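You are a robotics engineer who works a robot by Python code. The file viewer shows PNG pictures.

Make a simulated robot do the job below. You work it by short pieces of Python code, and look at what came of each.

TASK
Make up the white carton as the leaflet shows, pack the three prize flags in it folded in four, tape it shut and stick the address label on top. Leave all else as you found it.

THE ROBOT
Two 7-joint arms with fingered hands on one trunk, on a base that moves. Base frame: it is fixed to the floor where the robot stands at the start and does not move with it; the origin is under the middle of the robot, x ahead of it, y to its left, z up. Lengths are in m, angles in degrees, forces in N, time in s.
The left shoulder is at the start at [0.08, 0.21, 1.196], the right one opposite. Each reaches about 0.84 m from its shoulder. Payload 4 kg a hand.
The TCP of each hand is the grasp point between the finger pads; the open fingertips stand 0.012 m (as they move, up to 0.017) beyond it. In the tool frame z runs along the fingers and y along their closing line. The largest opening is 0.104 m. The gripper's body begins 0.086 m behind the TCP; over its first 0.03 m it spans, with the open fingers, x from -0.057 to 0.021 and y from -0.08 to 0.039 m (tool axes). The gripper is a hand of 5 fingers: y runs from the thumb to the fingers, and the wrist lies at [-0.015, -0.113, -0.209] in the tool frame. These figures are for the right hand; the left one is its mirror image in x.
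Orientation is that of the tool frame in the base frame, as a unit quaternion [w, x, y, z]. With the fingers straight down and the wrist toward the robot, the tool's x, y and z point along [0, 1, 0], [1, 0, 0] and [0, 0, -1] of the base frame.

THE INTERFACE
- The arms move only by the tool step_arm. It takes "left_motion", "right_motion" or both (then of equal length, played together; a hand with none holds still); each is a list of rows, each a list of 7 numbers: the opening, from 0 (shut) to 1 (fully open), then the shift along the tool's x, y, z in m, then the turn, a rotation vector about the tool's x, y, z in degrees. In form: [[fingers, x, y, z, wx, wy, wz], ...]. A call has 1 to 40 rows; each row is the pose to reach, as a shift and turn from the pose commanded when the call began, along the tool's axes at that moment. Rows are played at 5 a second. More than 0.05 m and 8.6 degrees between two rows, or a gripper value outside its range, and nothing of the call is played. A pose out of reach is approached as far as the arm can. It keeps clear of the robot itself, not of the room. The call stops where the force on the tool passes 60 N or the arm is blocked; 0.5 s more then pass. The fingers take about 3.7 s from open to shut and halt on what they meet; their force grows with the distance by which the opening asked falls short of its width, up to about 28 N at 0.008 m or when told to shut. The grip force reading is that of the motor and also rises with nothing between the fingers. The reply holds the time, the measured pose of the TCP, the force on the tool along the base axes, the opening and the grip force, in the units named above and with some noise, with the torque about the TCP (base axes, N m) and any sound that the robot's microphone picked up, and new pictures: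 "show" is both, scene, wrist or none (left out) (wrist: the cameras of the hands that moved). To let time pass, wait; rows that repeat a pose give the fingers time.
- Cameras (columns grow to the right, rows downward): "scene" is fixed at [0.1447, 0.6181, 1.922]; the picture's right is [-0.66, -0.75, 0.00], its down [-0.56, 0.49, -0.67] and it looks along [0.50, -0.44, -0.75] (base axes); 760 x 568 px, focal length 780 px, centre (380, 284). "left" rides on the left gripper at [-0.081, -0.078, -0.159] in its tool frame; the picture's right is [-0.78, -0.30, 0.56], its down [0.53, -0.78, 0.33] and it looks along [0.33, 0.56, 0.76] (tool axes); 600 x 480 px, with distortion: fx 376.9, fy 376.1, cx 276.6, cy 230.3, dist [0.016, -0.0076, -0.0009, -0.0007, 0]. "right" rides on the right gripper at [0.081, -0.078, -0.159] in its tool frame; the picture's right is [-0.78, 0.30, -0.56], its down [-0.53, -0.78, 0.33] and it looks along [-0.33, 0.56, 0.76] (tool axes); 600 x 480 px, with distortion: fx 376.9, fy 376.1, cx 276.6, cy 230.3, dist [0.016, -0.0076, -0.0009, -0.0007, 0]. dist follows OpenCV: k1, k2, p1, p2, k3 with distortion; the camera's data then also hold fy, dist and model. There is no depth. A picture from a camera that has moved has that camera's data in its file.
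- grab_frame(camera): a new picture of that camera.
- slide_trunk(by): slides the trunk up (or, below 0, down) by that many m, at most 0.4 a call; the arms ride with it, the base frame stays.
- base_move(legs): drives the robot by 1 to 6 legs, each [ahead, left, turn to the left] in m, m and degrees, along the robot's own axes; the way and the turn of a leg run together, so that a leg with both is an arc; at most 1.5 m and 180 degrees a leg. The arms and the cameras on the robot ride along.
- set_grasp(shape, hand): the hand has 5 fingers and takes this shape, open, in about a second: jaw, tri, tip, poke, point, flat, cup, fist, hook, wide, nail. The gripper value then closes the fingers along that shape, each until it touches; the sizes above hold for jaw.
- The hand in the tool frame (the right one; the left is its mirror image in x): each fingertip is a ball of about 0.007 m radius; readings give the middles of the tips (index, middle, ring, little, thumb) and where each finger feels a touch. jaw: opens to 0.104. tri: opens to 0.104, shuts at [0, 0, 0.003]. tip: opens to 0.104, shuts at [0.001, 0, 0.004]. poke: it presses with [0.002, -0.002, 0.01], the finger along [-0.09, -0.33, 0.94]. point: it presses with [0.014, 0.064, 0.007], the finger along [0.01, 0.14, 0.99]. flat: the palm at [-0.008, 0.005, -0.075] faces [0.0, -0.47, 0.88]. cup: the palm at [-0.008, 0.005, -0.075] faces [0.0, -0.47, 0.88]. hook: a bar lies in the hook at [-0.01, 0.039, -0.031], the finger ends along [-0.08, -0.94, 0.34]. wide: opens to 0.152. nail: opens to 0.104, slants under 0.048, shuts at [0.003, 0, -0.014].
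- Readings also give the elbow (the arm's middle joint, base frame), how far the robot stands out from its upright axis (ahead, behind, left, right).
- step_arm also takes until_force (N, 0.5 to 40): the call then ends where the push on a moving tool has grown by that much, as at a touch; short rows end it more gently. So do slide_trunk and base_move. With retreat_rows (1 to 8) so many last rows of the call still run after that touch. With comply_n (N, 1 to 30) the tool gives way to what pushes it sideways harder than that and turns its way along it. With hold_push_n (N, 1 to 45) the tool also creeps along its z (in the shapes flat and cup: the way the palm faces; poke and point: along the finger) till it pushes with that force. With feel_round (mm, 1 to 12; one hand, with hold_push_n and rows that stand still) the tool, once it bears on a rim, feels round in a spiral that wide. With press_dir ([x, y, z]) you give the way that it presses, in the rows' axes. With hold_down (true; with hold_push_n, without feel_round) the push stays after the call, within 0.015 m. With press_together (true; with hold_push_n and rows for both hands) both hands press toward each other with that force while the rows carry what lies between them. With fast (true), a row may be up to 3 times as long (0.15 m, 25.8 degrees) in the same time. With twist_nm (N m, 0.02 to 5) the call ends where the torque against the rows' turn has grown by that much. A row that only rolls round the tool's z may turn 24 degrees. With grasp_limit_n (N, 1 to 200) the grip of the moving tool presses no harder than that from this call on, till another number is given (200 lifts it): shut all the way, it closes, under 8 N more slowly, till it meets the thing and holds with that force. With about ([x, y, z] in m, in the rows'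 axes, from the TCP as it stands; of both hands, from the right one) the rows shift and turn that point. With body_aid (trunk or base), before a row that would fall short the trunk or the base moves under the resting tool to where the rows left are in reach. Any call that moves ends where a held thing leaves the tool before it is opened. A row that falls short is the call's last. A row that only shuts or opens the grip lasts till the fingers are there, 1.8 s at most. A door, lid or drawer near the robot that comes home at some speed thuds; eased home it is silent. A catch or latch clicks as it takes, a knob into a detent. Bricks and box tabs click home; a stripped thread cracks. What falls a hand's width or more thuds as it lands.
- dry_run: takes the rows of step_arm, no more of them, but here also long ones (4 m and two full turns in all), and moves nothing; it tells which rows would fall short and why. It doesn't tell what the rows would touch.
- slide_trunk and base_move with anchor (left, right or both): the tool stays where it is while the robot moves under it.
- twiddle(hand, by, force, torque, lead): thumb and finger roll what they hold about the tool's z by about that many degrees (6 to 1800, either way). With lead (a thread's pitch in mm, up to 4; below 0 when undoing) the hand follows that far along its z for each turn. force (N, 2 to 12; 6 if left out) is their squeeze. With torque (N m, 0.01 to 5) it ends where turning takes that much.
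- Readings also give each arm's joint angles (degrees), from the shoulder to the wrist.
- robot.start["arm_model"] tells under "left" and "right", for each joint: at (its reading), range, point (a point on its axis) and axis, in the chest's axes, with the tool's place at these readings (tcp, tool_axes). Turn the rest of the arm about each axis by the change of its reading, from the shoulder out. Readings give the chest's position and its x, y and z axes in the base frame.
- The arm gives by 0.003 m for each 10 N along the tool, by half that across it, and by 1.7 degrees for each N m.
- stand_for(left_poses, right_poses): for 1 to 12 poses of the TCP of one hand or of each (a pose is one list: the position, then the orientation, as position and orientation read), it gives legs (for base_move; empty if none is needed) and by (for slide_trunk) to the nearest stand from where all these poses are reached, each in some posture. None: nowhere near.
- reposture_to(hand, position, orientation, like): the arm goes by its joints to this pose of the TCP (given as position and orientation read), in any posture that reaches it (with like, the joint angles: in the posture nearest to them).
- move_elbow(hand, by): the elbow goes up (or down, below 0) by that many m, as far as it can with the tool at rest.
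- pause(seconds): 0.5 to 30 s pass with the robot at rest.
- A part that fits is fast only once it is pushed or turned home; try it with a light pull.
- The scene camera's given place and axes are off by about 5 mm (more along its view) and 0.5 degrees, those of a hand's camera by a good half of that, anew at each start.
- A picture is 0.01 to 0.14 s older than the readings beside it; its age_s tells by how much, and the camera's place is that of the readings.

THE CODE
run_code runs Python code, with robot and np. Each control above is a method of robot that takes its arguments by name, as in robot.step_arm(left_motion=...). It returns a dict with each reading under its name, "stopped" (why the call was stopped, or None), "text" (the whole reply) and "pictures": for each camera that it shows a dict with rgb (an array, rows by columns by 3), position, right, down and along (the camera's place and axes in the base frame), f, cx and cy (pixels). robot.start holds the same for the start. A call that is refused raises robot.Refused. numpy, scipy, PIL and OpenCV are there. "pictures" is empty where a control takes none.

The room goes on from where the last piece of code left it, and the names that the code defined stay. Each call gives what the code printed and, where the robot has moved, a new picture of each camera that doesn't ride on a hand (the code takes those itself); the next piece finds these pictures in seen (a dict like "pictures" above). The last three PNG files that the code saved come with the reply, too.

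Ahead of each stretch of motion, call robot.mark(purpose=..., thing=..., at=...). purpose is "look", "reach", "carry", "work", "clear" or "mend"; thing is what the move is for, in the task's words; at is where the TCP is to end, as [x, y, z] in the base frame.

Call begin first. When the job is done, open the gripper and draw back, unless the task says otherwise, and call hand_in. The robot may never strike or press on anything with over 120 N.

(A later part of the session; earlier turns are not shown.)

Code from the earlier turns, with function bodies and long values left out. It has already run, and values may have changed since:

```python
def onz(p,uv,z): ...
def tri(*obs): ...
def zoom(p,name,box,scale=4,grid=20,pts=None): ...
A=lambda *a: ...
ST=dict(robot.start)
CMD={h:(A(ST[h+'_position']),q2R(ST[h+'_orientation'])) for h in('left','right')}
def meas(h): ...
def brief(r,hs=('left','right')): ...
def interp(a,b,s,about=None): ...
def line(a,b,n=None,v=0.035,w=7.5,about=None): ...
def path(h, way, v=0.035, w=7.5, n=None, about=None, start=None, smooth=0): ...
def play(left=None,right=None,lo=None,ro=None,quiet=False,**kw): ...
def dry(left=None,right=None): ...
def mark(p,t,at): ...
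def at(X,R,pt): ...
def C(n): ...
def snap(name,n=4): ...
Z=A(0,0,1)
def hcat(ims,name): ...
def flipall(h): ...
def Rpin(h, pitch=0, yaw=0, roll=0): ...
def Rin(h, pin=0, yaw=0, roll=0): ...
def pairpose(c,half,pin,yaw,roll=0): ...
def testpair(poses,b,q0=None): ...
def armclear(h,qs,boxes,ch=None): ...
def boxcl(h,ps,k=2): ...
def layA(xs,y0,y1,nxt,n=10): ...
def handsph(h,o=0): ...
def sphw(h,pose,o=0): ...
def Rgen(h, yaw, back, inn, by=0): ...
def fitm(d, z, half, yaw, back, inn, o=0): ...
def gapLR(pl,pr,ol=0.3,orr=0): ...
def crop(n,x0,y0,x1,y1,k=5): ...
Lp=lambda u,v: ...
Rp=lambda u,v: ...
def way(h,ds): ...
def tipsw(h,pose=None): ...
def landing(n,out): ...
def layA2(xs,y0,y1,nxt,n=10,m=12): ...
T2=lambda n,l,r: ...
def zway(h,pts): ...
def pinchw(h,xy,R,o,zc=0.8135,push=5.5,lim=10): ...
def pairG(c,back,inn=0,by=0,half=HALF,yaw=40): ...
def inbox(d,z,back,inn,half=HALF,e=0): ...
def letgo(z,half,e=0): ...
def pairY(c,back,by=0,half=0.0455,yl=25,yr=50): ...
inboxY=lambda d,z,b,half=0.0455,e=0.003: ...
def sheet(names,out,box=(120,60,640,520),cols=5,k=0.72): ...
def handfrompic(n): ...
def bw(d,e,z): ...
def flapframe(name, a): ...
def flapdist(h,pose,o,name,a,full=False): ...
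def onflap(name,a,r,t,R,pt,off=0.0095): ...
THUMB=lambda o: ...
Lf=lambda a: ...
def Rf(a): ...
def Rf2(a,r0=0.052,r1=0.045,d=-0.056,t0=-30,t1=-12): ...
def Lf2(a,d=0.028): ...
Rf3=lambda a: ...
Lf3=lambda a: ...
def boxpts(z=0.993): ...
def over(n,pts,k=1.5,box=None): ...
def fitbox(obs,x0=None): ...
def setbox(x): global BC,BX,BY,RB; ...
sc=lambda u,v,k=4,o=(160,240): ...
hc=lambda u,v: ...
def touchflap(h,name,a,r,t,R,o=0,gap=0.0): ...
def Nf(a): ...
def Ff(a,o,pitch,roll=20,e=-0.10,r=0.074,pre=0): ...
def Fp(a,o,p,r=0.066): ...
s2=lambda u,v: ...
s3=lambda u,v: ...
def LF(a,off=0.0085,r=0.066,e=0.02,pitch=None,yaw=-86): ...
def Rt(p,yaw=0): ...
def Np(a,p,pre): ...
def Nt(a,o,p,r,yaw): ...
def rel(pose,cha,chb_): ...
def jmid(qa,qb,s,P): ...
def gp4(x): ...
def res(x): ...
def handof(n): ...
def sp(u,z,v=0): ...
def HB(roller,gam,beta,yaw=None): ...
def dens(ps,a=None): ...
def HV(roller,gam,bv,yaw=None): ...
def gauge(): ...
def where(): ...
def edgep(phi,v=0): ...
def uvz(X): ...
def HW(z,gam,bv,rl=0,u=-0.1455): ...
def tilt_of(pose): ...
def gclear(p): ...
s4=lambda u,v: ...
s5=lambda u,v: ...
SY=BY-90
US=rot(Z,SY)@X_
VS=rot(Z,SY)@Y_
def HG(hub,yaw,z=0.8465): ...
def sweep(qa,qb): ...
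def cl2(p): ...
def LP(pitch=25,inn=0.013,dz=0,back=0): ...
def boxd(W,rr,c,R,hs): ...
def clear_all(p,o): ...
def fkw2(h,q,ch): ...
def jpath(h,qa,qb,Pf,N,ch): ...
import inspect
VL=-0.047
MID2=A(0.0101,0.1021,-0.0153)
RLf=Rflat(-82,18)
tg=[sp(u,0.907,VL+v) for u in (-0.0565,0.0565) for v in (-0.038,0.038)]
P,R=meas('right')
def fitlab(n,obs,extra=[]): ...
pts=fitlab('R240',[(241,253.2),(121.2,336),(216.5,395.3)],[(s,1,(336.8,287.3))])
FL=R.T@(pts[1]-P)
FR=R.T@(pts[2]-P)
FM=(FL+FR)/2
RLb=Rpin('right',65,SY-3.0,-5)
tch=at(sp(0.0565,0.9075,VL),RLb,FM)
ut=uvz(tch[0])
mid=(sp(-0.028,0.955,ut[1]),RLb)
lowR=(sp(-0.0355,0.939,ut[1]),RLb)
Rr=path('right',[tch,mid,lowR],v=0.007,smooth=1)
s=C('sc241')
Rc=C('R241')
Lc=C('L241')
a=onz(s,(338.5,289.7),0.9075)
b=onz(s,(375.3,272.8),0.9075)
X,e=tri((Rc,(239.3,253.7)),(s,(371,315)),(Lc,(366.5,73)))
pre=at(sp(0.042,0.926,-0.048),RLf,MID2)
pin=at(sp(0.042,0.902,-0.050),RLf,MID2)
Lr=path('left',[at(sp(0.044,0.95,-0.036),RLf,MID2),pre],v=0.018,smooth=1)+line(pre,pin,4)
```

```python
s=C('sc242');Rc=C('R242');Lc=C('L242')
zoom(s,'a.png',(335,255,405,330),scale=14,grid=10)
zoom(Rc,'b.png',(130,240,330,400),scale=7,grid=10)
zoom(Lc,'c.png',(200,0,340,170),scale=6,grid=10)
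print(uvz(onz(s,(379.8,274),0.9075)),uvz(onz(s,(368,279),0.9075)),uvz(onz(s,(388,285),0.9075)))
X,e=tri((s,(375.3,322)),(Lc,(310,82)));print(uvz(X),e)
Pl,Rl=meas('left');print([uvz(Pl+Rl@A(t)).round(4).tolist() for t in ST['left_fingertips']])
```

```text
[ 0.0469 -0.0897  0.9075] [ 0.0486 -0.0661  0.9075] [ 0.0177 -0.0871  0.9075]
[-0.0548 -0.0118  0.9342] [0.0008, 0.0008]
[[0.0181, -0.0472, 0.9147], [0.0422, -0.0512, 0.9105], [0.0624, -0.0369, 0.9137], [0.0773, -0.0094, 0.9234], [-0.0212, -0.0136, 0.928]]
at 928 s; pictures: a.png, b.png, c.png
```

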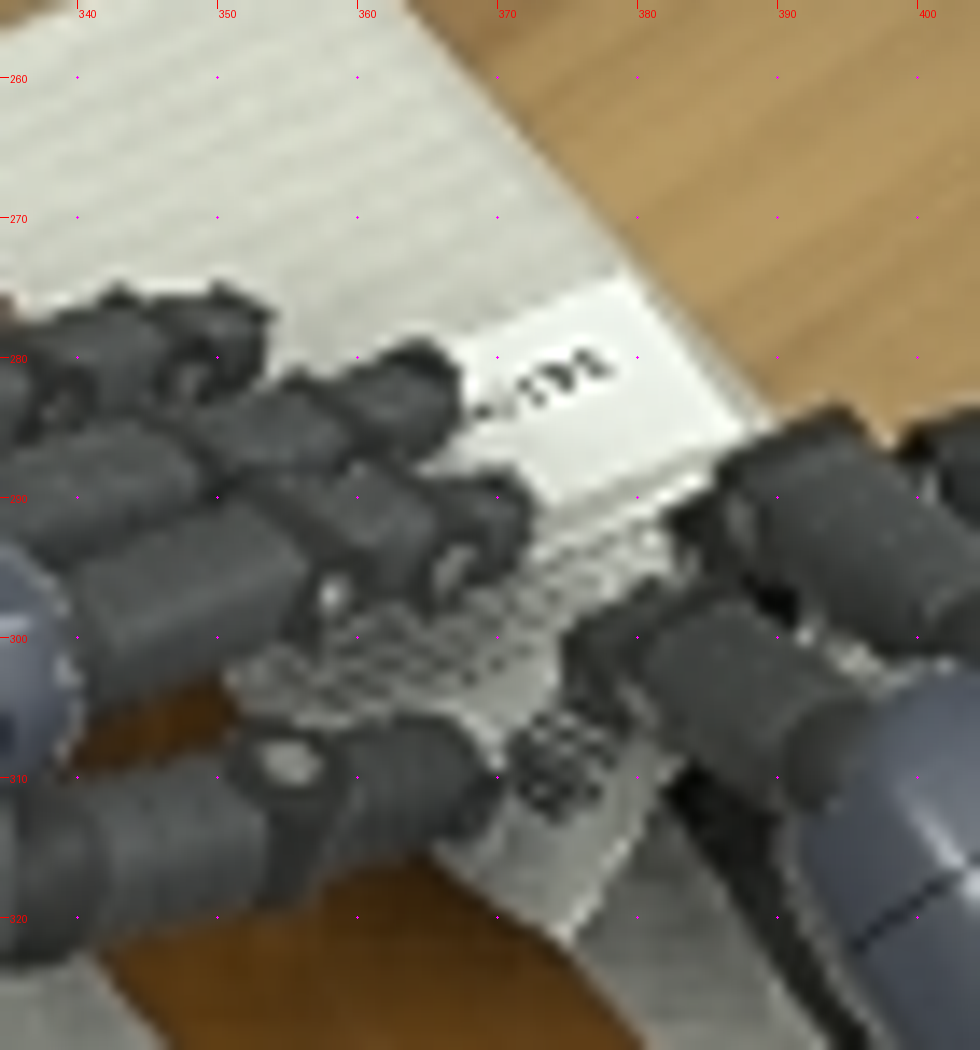

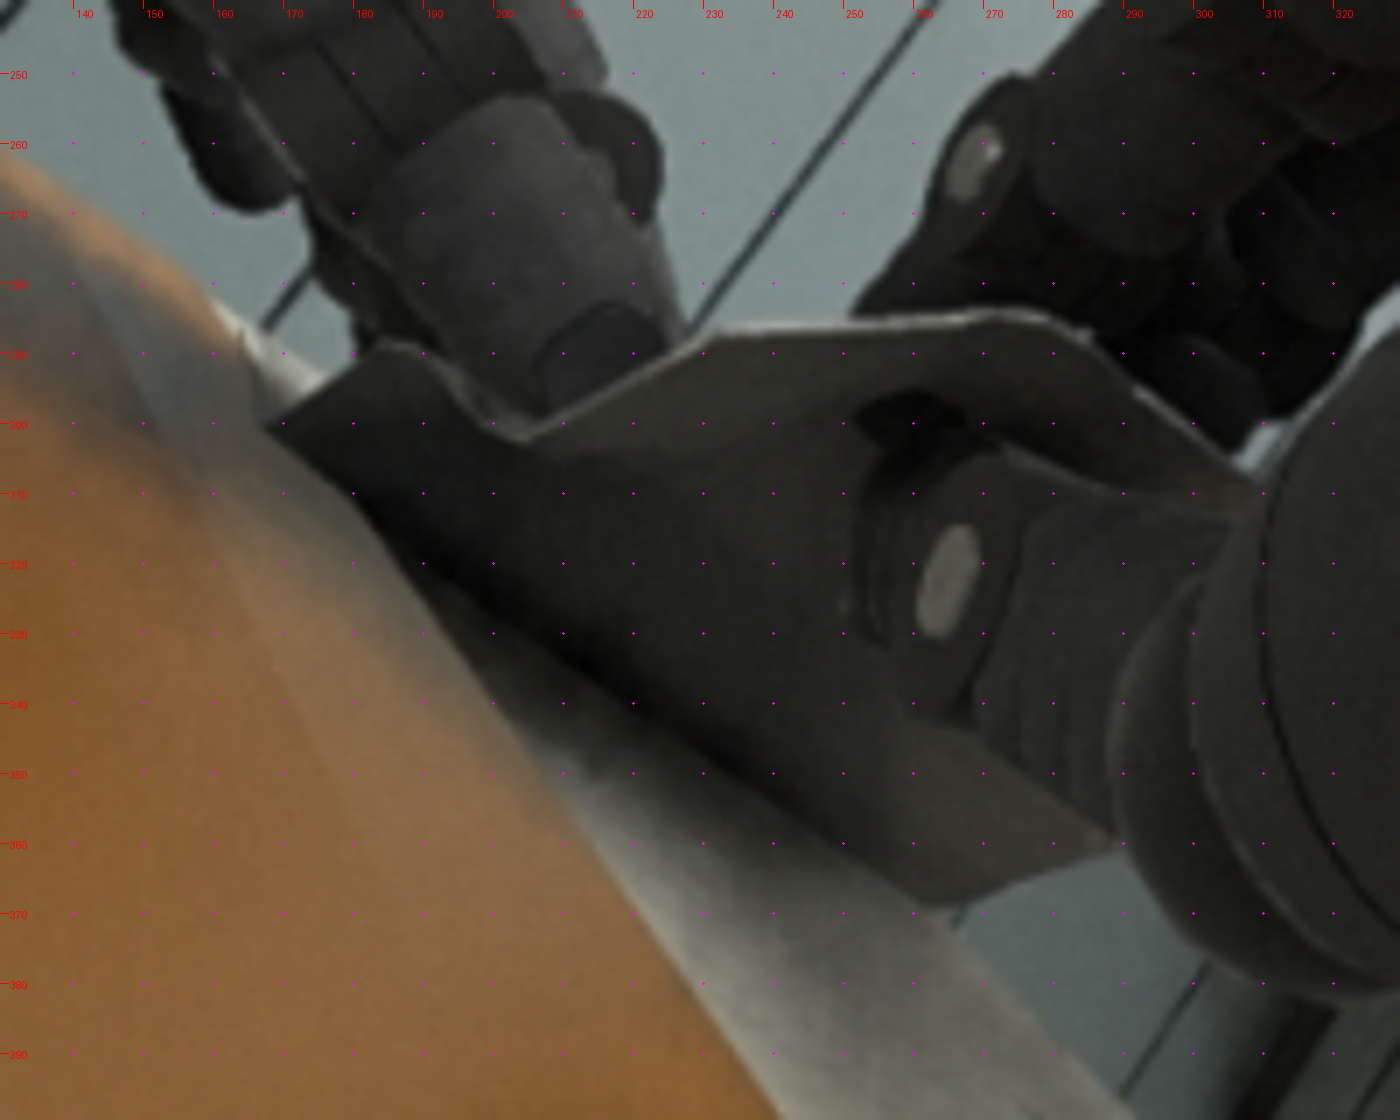

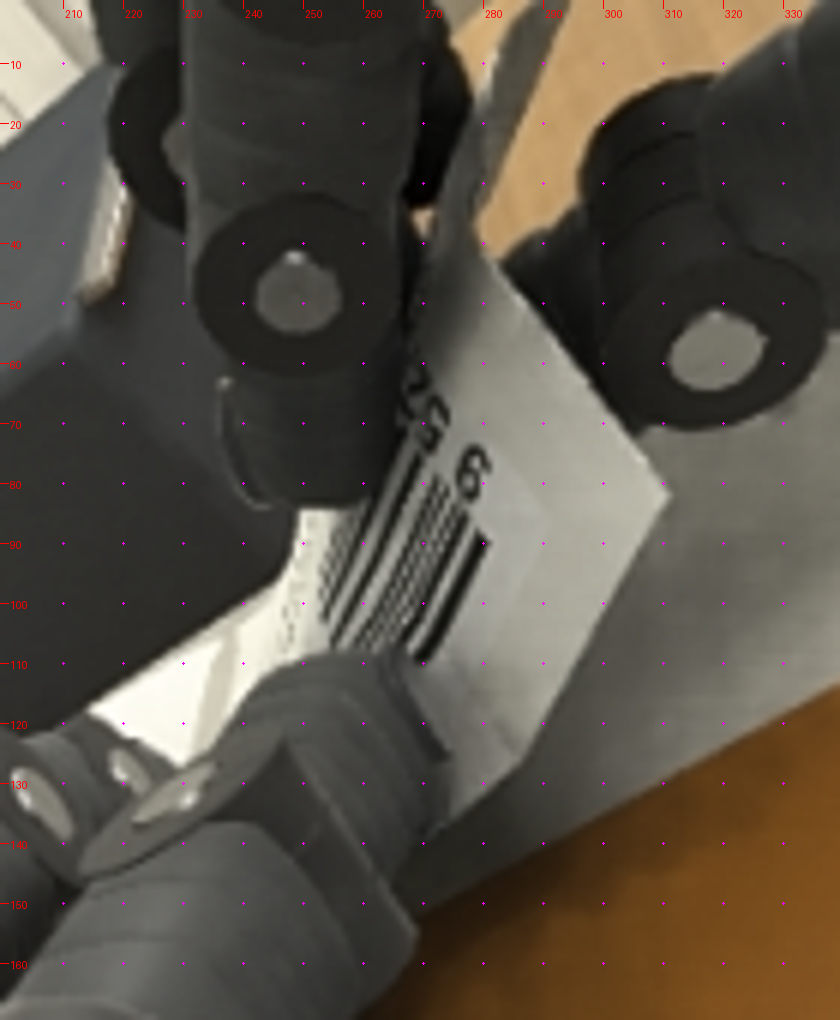

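```python
p=CMD['right']
a1=(p[0]+Z*0.002,RLb);a2=(p[0]-US*0.05+Z*0.006,RLb);a3=(p[0]-US*0.085-VS*0.03+Z*0.04,RLb)
restR=(A(0.62,-0.16,1.04),Rpin('right',60,0))
Rr=[interp(p,a1,0.5),a1,a1]+line(a1,a2,5)+path('right',[a3,restR],v=0.028,start=a2,smooth=2)
ro=[0.06,0.12,0.12]+[0.12]*5+list(np.linspace(0.15,0.75,len(Rr)-8))
for q,o in zip(Rr,ro): print(round(o,2),clear_all(q,o),gapLR(CMD['left'],q,1,o))
d=dry(right=Rr)
```

```text
0.06 table 0.111(38) disp 0.258(21) box 0.005(30) 0.038
0.12 table 0.111(29) disp 0.259(21) box 0.004(29) 0.039
0.12 table 0.111(29) disp 0.259(21) box 0.004(29) 0.039
0.12 table 0.112(29) disp 0.265(21) box 0.005(29) 0.045
0.12 table 0.112(29) disp 0.271(21) box 0.005(29) 0.052
0.12 table 0.113(29) disp 0.278(21) box 0.006(29) 0.06
0.12 table 0.114(29) disp 0.284(21) box 0.007(29) 0.068
0.12 table 0.115(29) disp 0.291(21) box 0.008(29) 0.077
0.15 table 0.130(29) disp 0.298(14) box 0.023(29) 0.102
0.22 table 0.140(29) disp 0.297(14) box 0.036(29) 0.125
0.28 table 0.150(29) disp 0.294(14) box 0.049(29) 0.15
0.35 table 0.157(29) disp 0.289(14) box 0.065(28) 0.173
0.42 table 0.163(29) disp 0.284(14) box 0.085(28) 0.196
0.48 table 0.170(28) disp 0.281(14) box 0.109(28) 0.22
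0.55 table 0.175(28) disp 0.281(28) box 0.134(28) 0.245
0.62 table 0.180(28) disp 0.281(28) box 0.159(28) 0.27
0.68 table 0.186(28) disp 0.284(28) box 0.186(28) 0.295
0.75 table 0.192(28) disp 0.289(28) box 0.212(28) 0.321
every row is in reach
right fingertips at the last pose, as now bent (base frame): [[0.626, -0.153, 1.043], [0.625, -0.17, 1.041], [0.621, -0.186, 1.042], [0.611, -0.201, 1.048], [0.619, -0.159, 1.034]]
at 928 s; pictures: scene
```

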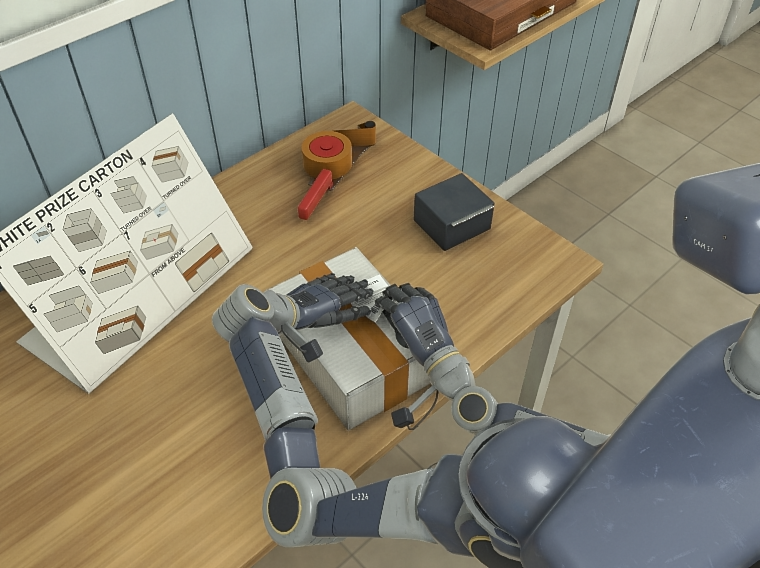

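```python
mark('clear','address label',Rr[9][0])
r=play(right=Rr[:10],ro=ro[:10])
brief(r,['left'])
snap('sc243');snap('L243');snap('R243')
hcat([over('L243',tg),over('R243',tg)],'a.png')
over('sc243',tg,k=6,box=(290,230,450,370)).save('b.png')
```

```text
t 931.7 stopped: None
  r P [0.6746 0.0435 0.9743] err [ 0.4  0.8 -0. ] 0.3deg F [-1.9, -2.3, -0.6] T [-0.25, 0.09, 0.22] open 0.0244 gf 0.0 q [-101, 0, 49, 95, 78, 50, -93]
  | left_touch: [-, [0.0099, 0.1056, -0.0153], -, -, [-0.03, 0.0652, -0.0502]]
  | right joints allow a turn about the tool's z of: [250.0, -40.0]
  | stops so far: 1, the hardest at 62 N
t 931.7 stopped: None
  l P [0.807  0.1485 0.8707] err [-1.1  0.3  1.5] 0.8deg F [-0.5, -4.5, 3.4] T [0.27, -0.22, -0.18] open 0.0 gf 0.0 q [32, 54, -52, 52, 84, -73, -71]
  | left_touch: [-, [0.0099, 0.1056, -0.0153], -, -, [-0.03, 0.0652, -0.0502]]
  | right joints allow a turn about the tool's z of: [250.0, -40.0]
  | stops so far: 1, the hardest at 62 N
at 932 s; pictures: scene, a.png, b.png
```

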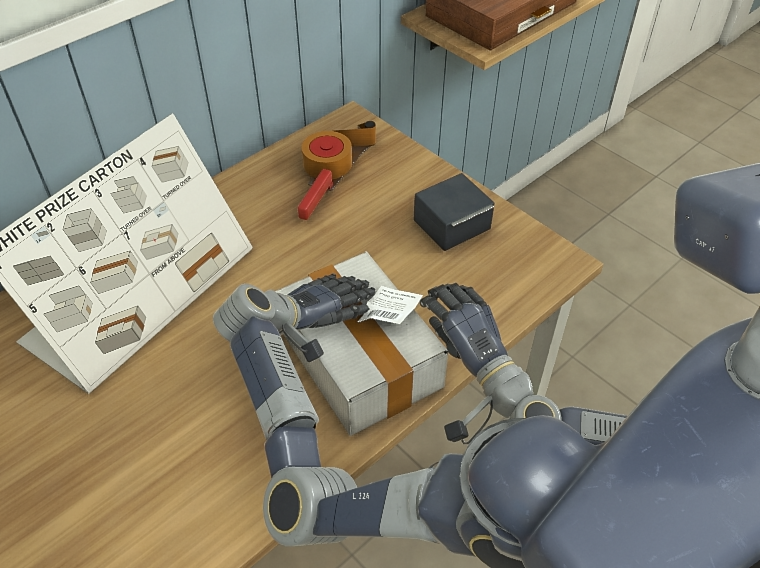

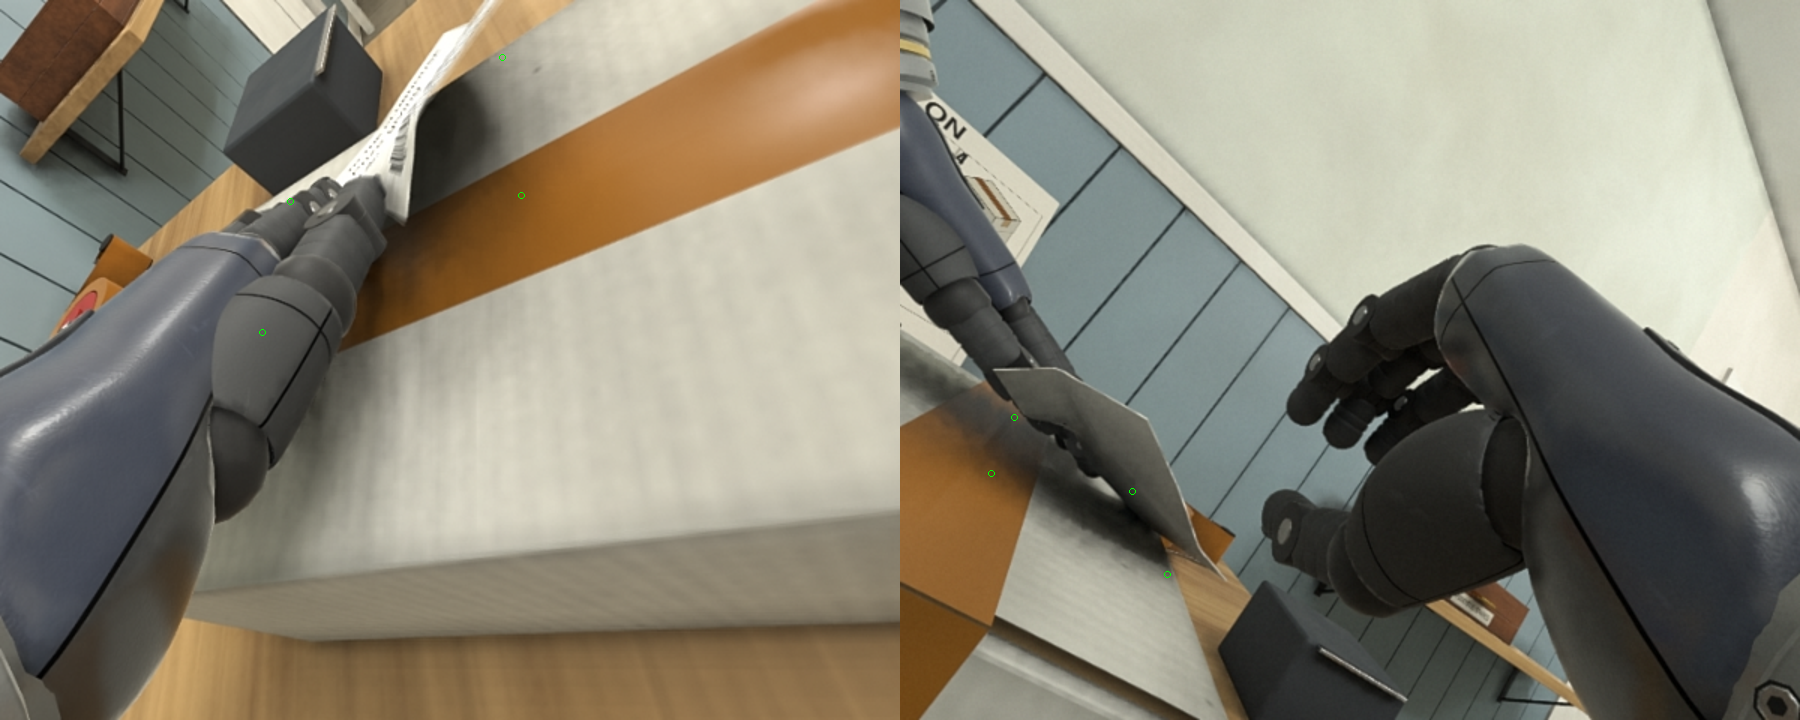

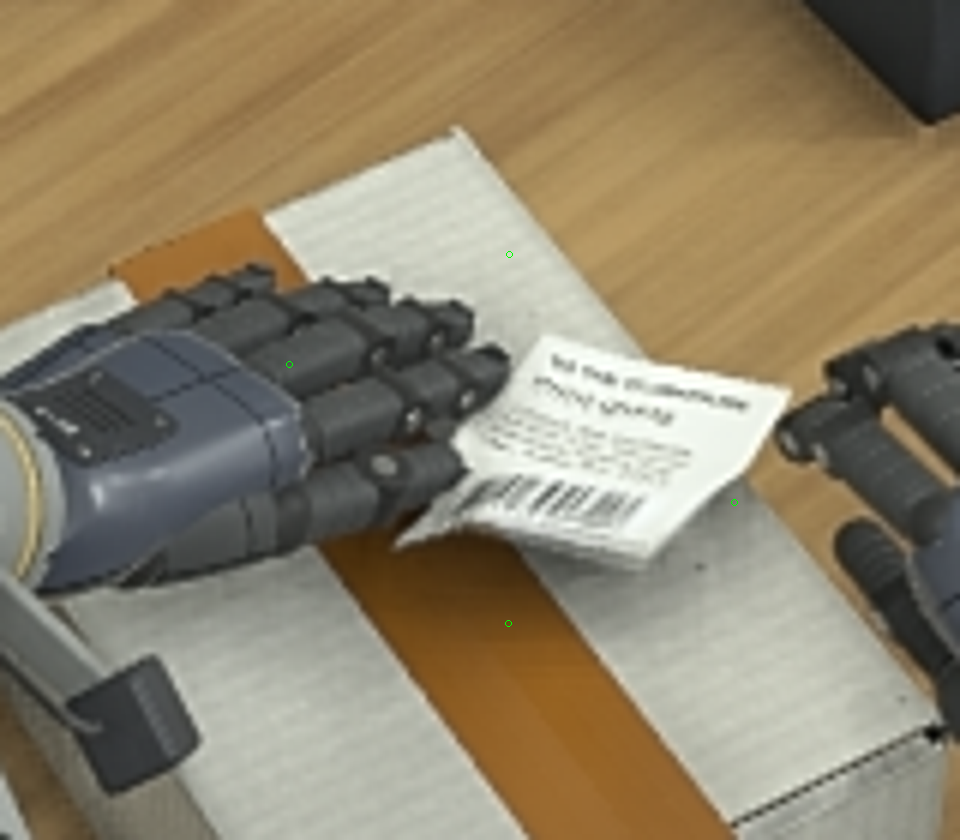

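```python
print(r['text'])
s=C('sc243');Rc=C('R243');Lc=C('L243')
zoom(s,'a.png',(335,270,435,340),scale=14,grid=10)
zoom(Rc,'b.png',(20,190,240,410),scale=6,grid=10)
zoom(Lc,'c.png',(150,0,350,200),scale=6,grid=10)
```

```text
time_s: 931.7
left_position: [0.807, 0.1485, 0.8707]
left_orientation: [0.094, 0.993, 0.069, 0.006]
left_ft_force: [-0.5, -4.5, 3.4]
left_torque: [0.27, -0.22, -0.18]
left_opening: 0.0
left_grasp_force: 0.0
left_shape: flat
left_fingertips: [[-0.0131, 0.0982, -0.0273], [0.0104, 0.1068, -0.0215], [0.0331, 0.0982, -0.0236], [0.0549, 0.077, -0.0378], [-0.0324, 0.059, -0.0458]]
left_touch: [-, [0.0099, 0.1056, -0.0153], -, -, [-0.03, 0.0652, -0.0502]]
left_joint angles: [32.1, 54.7, -52.4, 52.4, 84.8, -73.7, -71.2]
left_elbow: [0.517, 0.398, 1.028]
right_position: [0.6746, 0.0435, 0.9743]
right_orientation: [0.435, 0.63, 0.561, 0.315]
right_ft_force: [-1.9, -2.3, -0.6]
right_torque: [-0.25, 0.09, 0.22]
right_opening: 0.0244
right_grasp_force: 0.0
right_shape: jaw
right_fingertips: [[0.0059, 0.0186, 0.0052], [-0.0109, 0.0179, 0.0049], [-0.0288, 0.0194, 0.0004], [-0.042, 0.0215, -0.012], [-0.0002, -0.0188, 0.0034]]
right_joint angles: [-101.0, 0.9, 49.1, 95.3, 78.6, 50.5, -93.1]
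right_elbow: [0.215, -0.129, 0.911]
right joints allow a turn about the tool's z of: [250.0, -40.0]
trunk travel left (down, up): [-0.587, 0.253]
robot x, y, heading: [0.1845, 0.1015, -10.3]
stands out: [0.68, 0.27, 0.42, 0.29]
chest position: [0.1898, 0.1003, 1.2116]
chest axes: [[0.9852, -0.1716, -0.0017], [0.1716, 0.9852, -0.0004], [0.0018, 0.0001, 1.0]]
stops so far: 1, the hardest at 62 N
at 932 s; pictures: a.png, b.png, c.png
```

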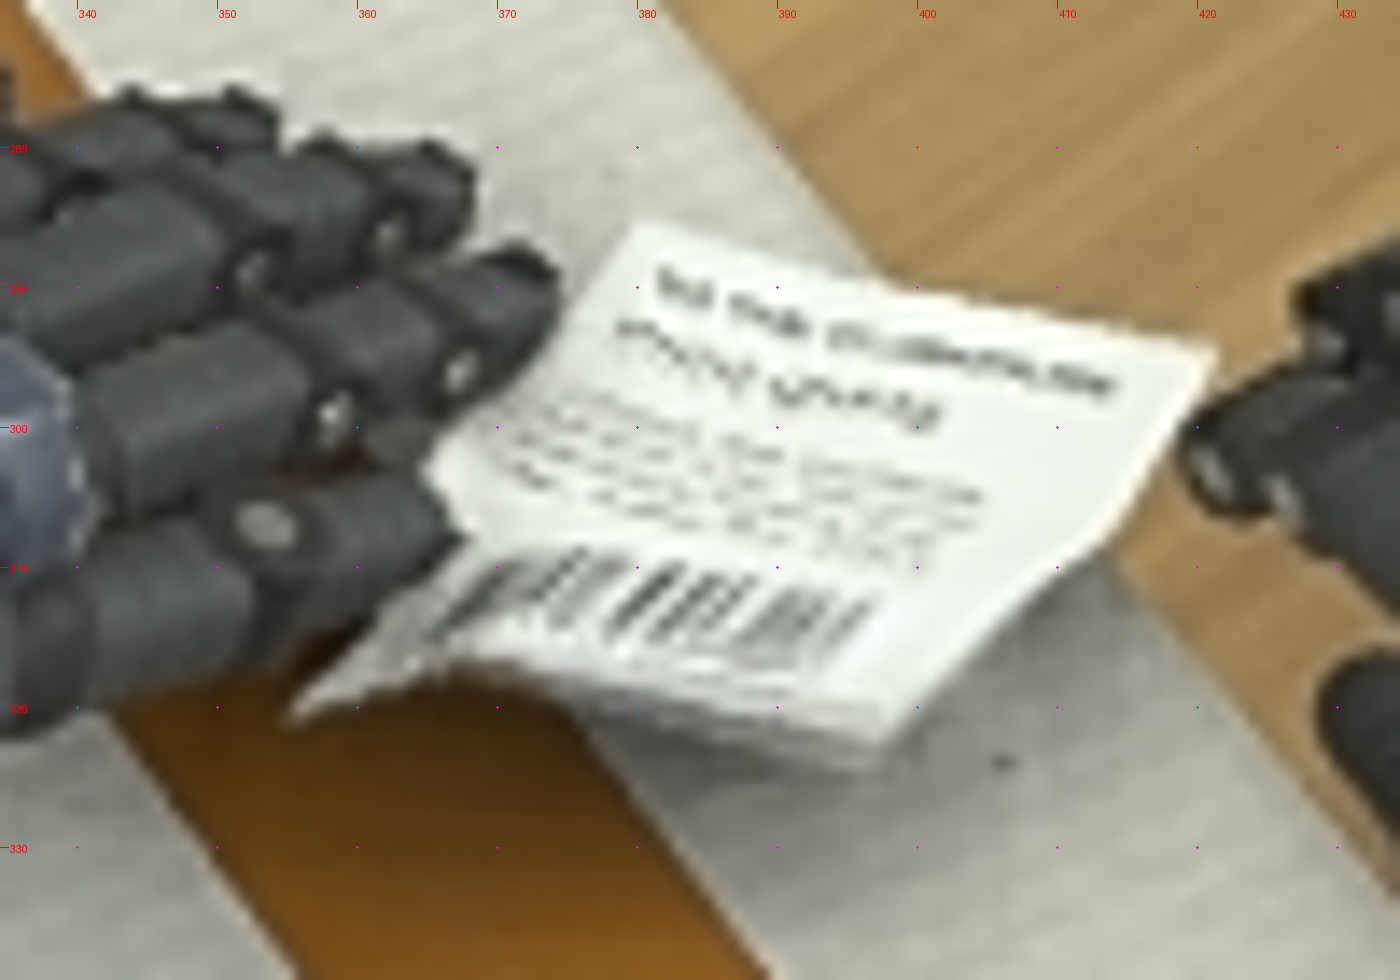

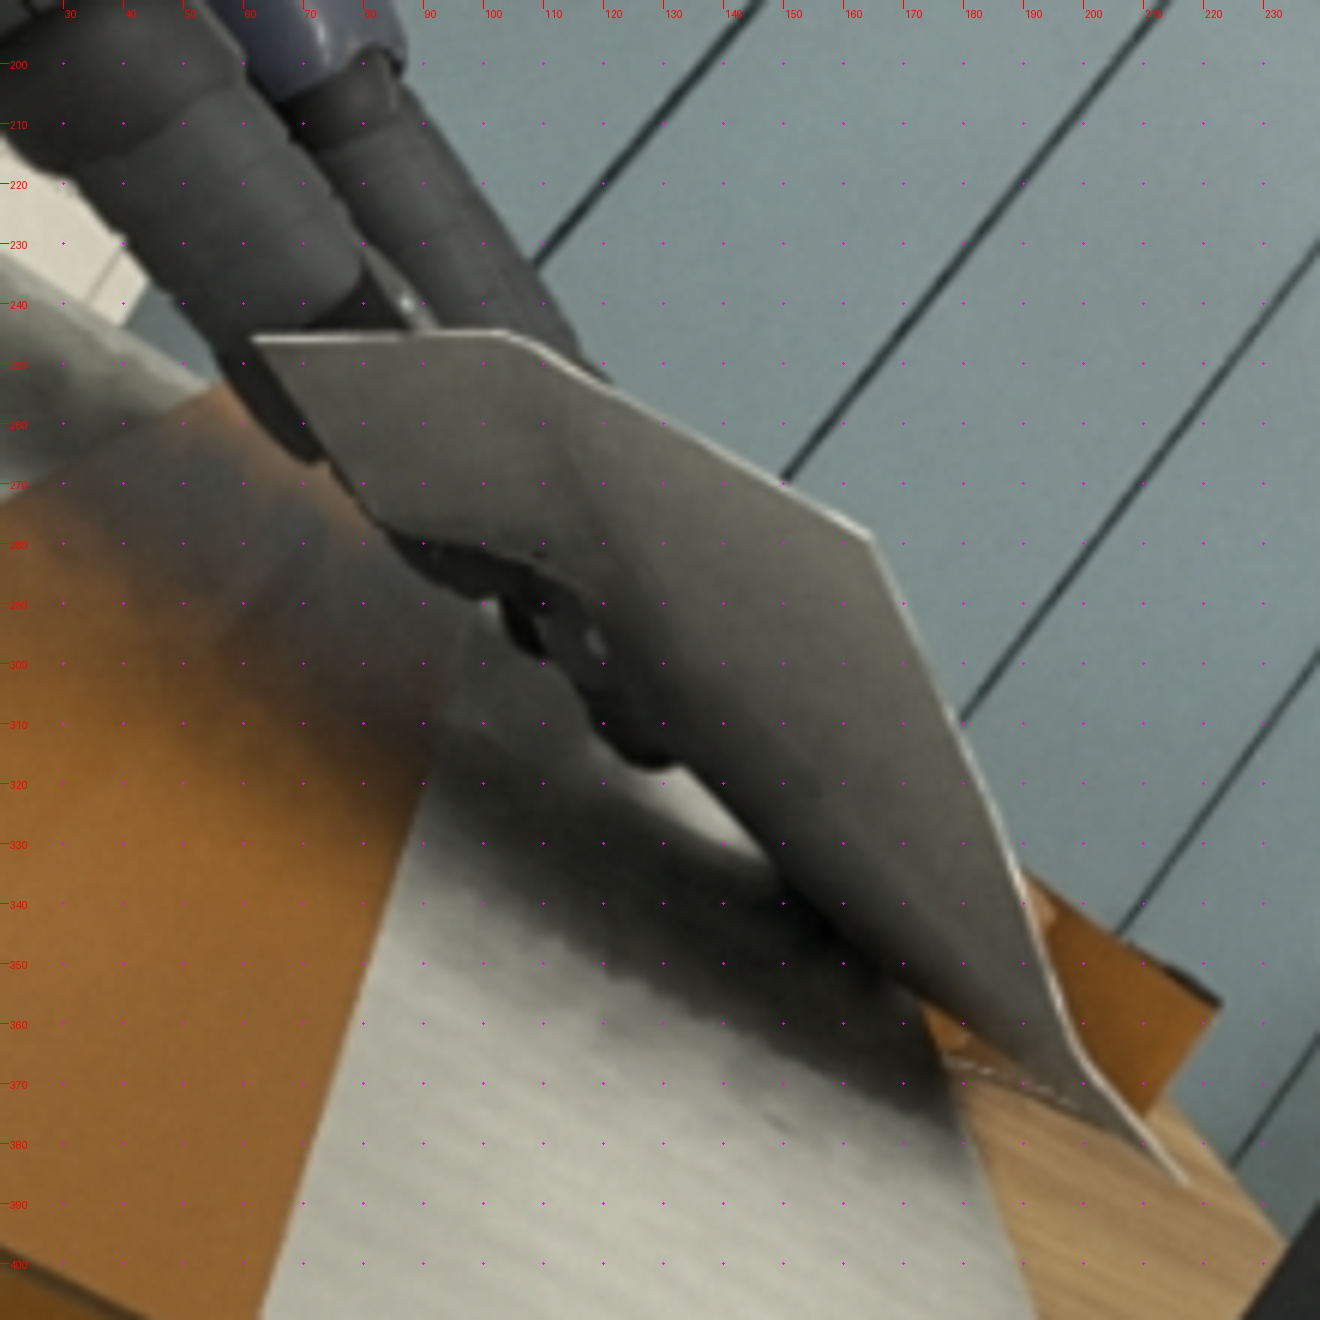

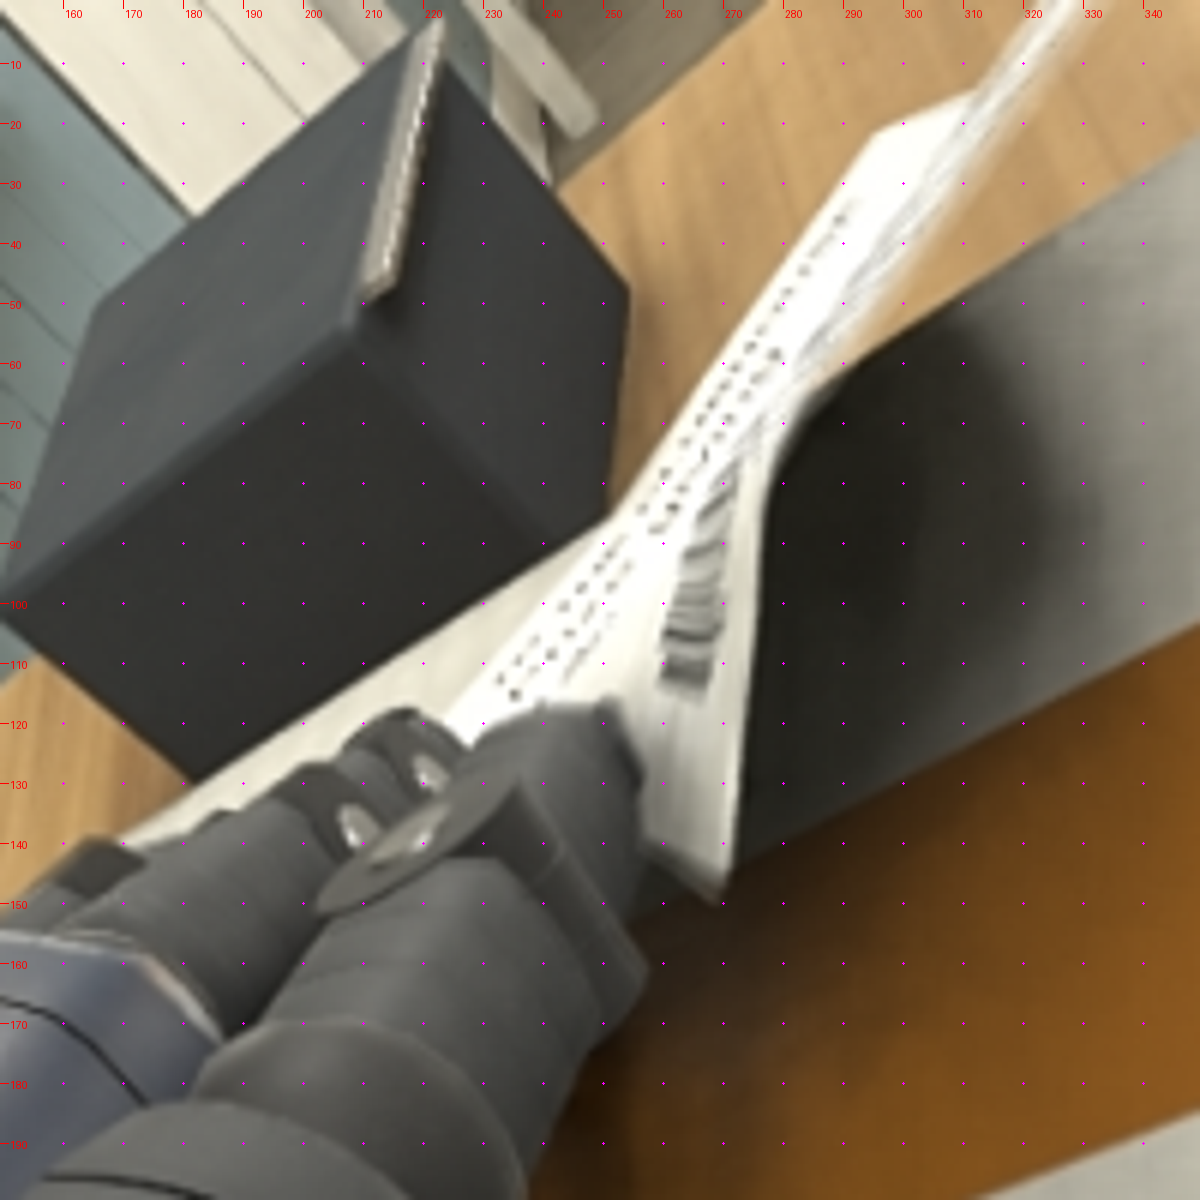

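```python
r=robot.grab_frame(camera='scene');print(r['text'][:1500])
snap('sc244');snap('L244');snap('R244')
s=C('sc244');Rc=C('R244');Lc=C('L244')
zoom(s,'a.png',(335,270,435,340),scale=14,grid=10)
zoom(Rc,'b.png',(20,190,240,410),scale=6,grid=10)
zoom(Lc,'c.png',(150,0,350,200),scale=6,grid=10)
```

```text
taken
at 933 s; pictures: a.png, b.png, c.png
```

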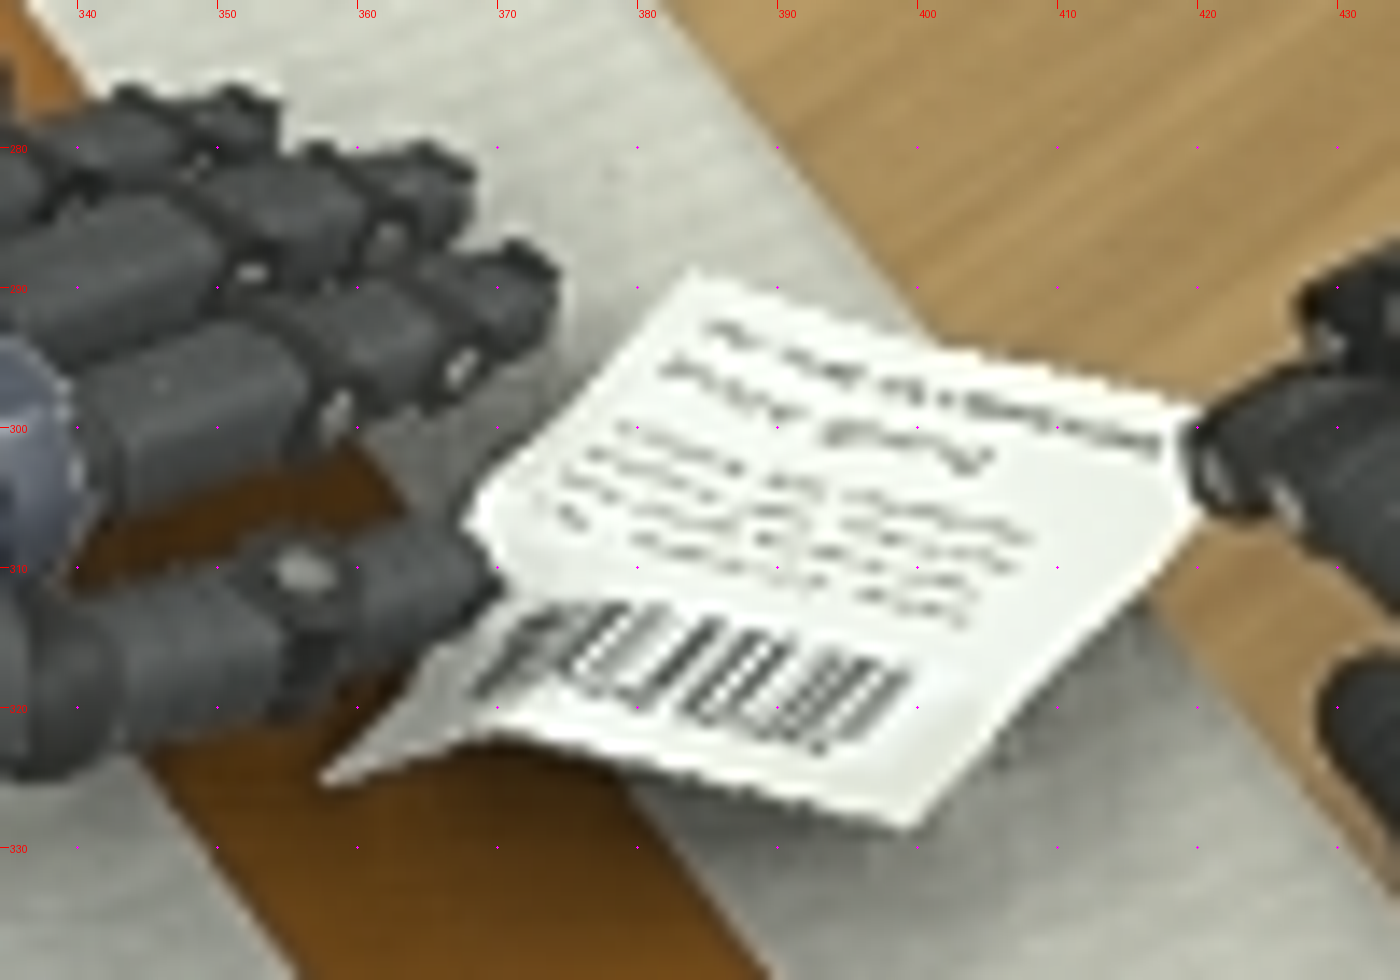

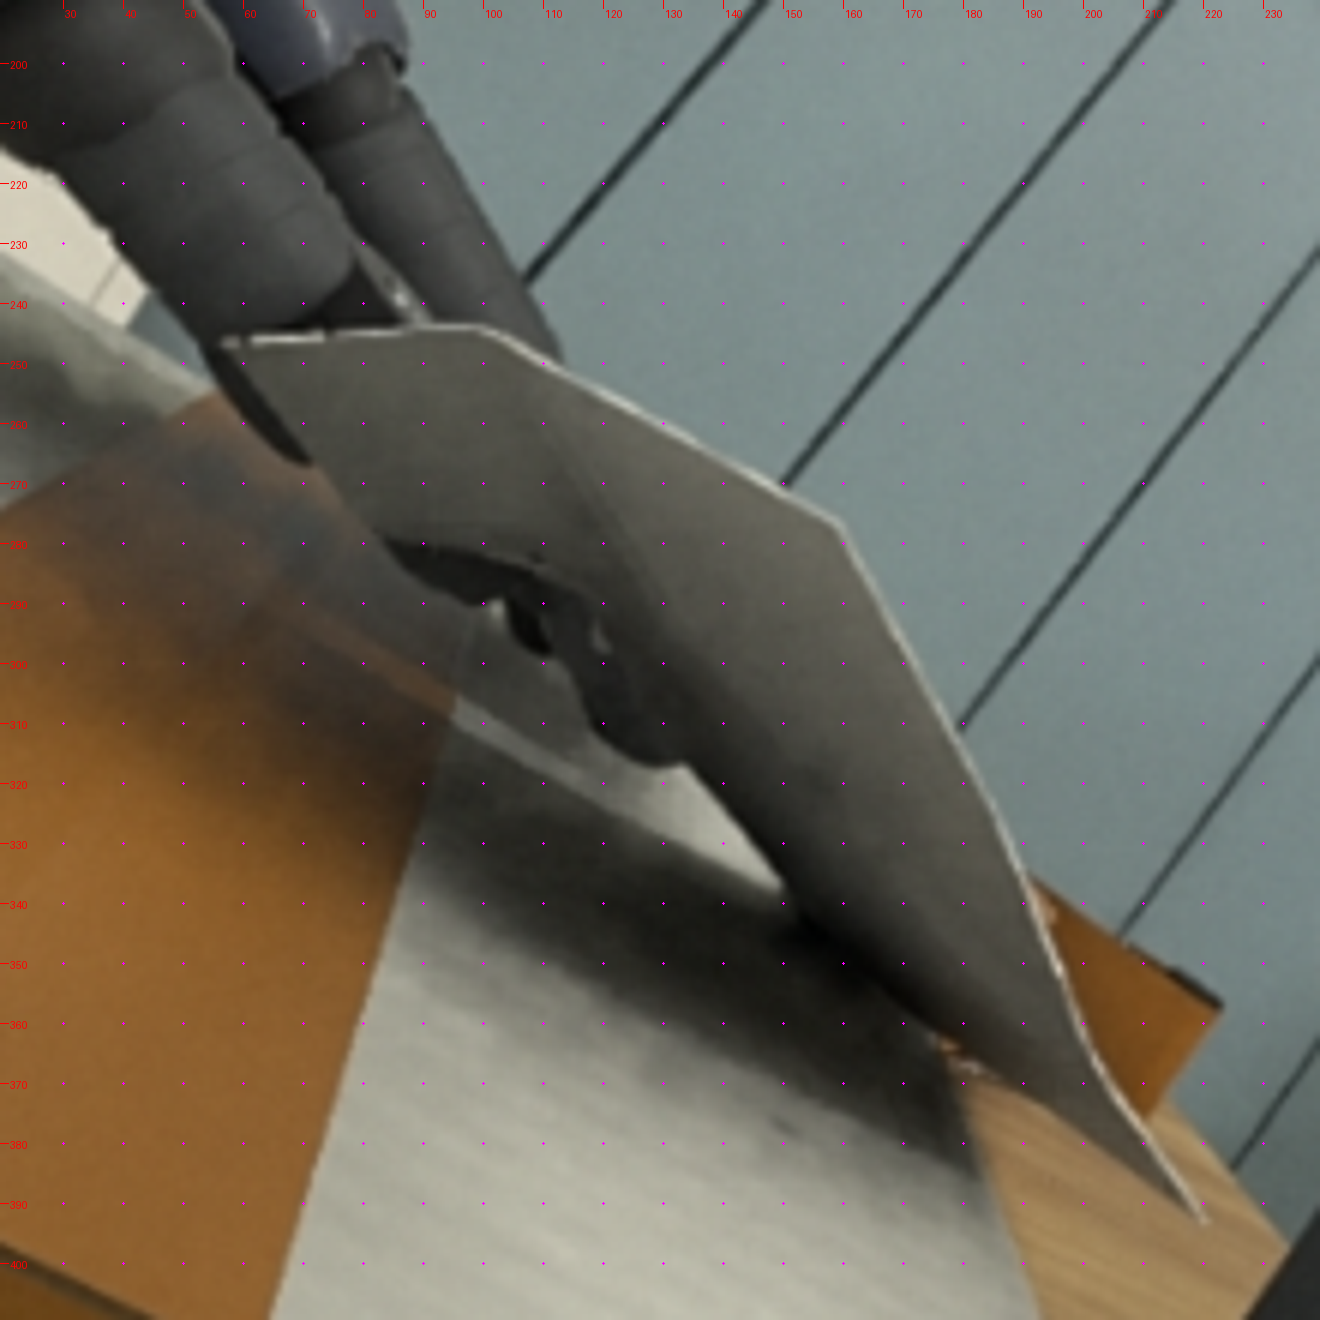

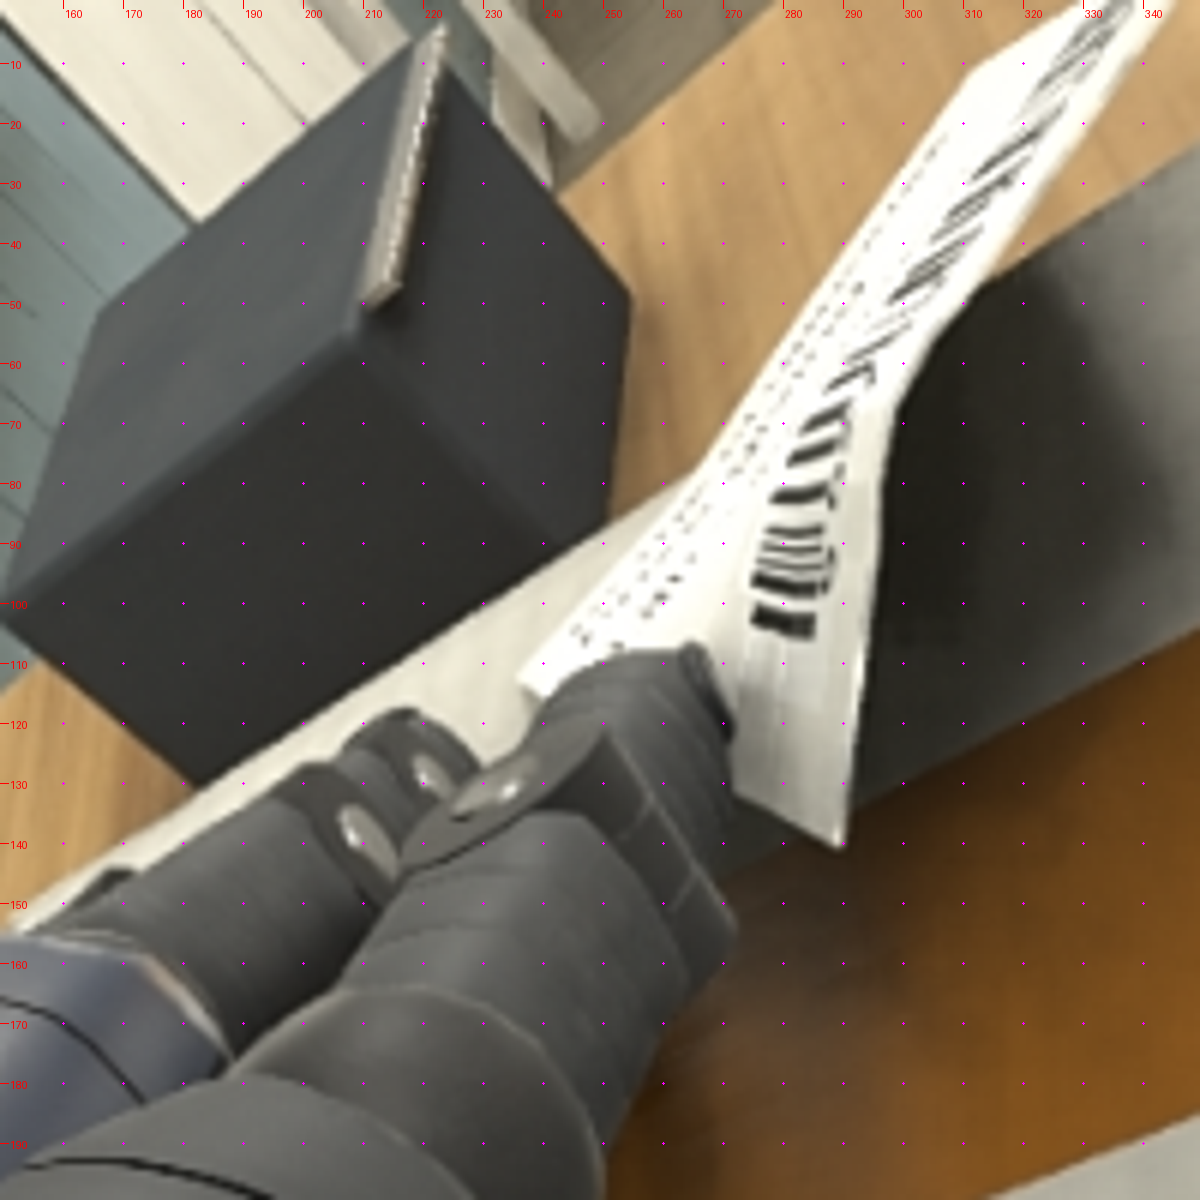

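```python
obs={'fl':[(s,(384,288.5)),(Lc,(236,112))],'fr':[(Rc,(220.5,393.5)),(Lc,(311,11))],'nr':[(s,(399.5,328.5)),(Rc,(159,277))],'nl':[(s,(357,325)),(Rc,(57,246.5)),(Lc,(290,141))],'nm':[(s,(370,321.5)),(Rc,(100,244)),(Lc,(299,66))]}
LQ={}
for k,o in obs.items():
    X,e=tri(*o);LQ[k]=X;print(k,X,uvz(X),e)
for a,b in (('fl','fr'),('fr','nr'),('nr','nm'),('nm','nl'),('nl','fl')): print(a,b,np.linalg.norm(LQ[a]-LQ[b]).round(4))
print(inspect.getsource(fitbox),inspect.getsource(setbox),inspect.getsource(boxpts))
zoom(s,'a.png',(250,230,470,450),scale=6,grid=10)
```

```text
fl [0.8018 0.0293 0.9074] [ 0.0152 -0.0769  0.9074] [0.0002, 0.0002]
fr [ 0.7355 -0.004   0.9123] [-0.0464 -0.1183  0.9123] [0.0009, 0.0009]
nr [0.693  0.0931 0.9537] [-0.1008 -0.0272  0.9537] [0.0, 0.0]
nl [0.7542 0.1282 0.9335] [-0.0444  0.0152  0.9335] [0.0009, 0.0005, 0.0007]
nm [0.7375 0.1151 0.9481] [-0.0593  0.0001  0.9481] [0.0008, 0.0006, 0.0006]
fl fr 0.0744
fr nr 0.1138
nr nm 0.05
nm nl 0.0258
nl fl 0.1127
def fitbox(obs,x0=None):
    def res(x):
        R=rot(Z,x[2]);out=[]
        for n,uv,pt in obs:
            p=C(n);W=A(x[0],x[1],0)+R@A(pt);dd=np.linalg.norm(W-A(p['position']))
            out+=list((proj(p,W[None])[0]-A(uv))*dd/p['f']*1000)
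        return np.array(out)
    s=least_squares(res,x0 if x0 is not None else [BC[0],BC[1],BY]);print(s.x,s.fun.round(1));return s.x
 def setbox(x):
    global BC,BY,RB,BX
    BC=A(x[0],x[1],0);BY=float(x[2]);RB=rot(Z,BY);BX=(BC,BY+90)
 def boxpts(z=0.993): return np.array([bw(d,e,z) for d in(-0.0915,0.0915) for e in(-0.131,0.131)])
at 933 s; pictures: a.png
```

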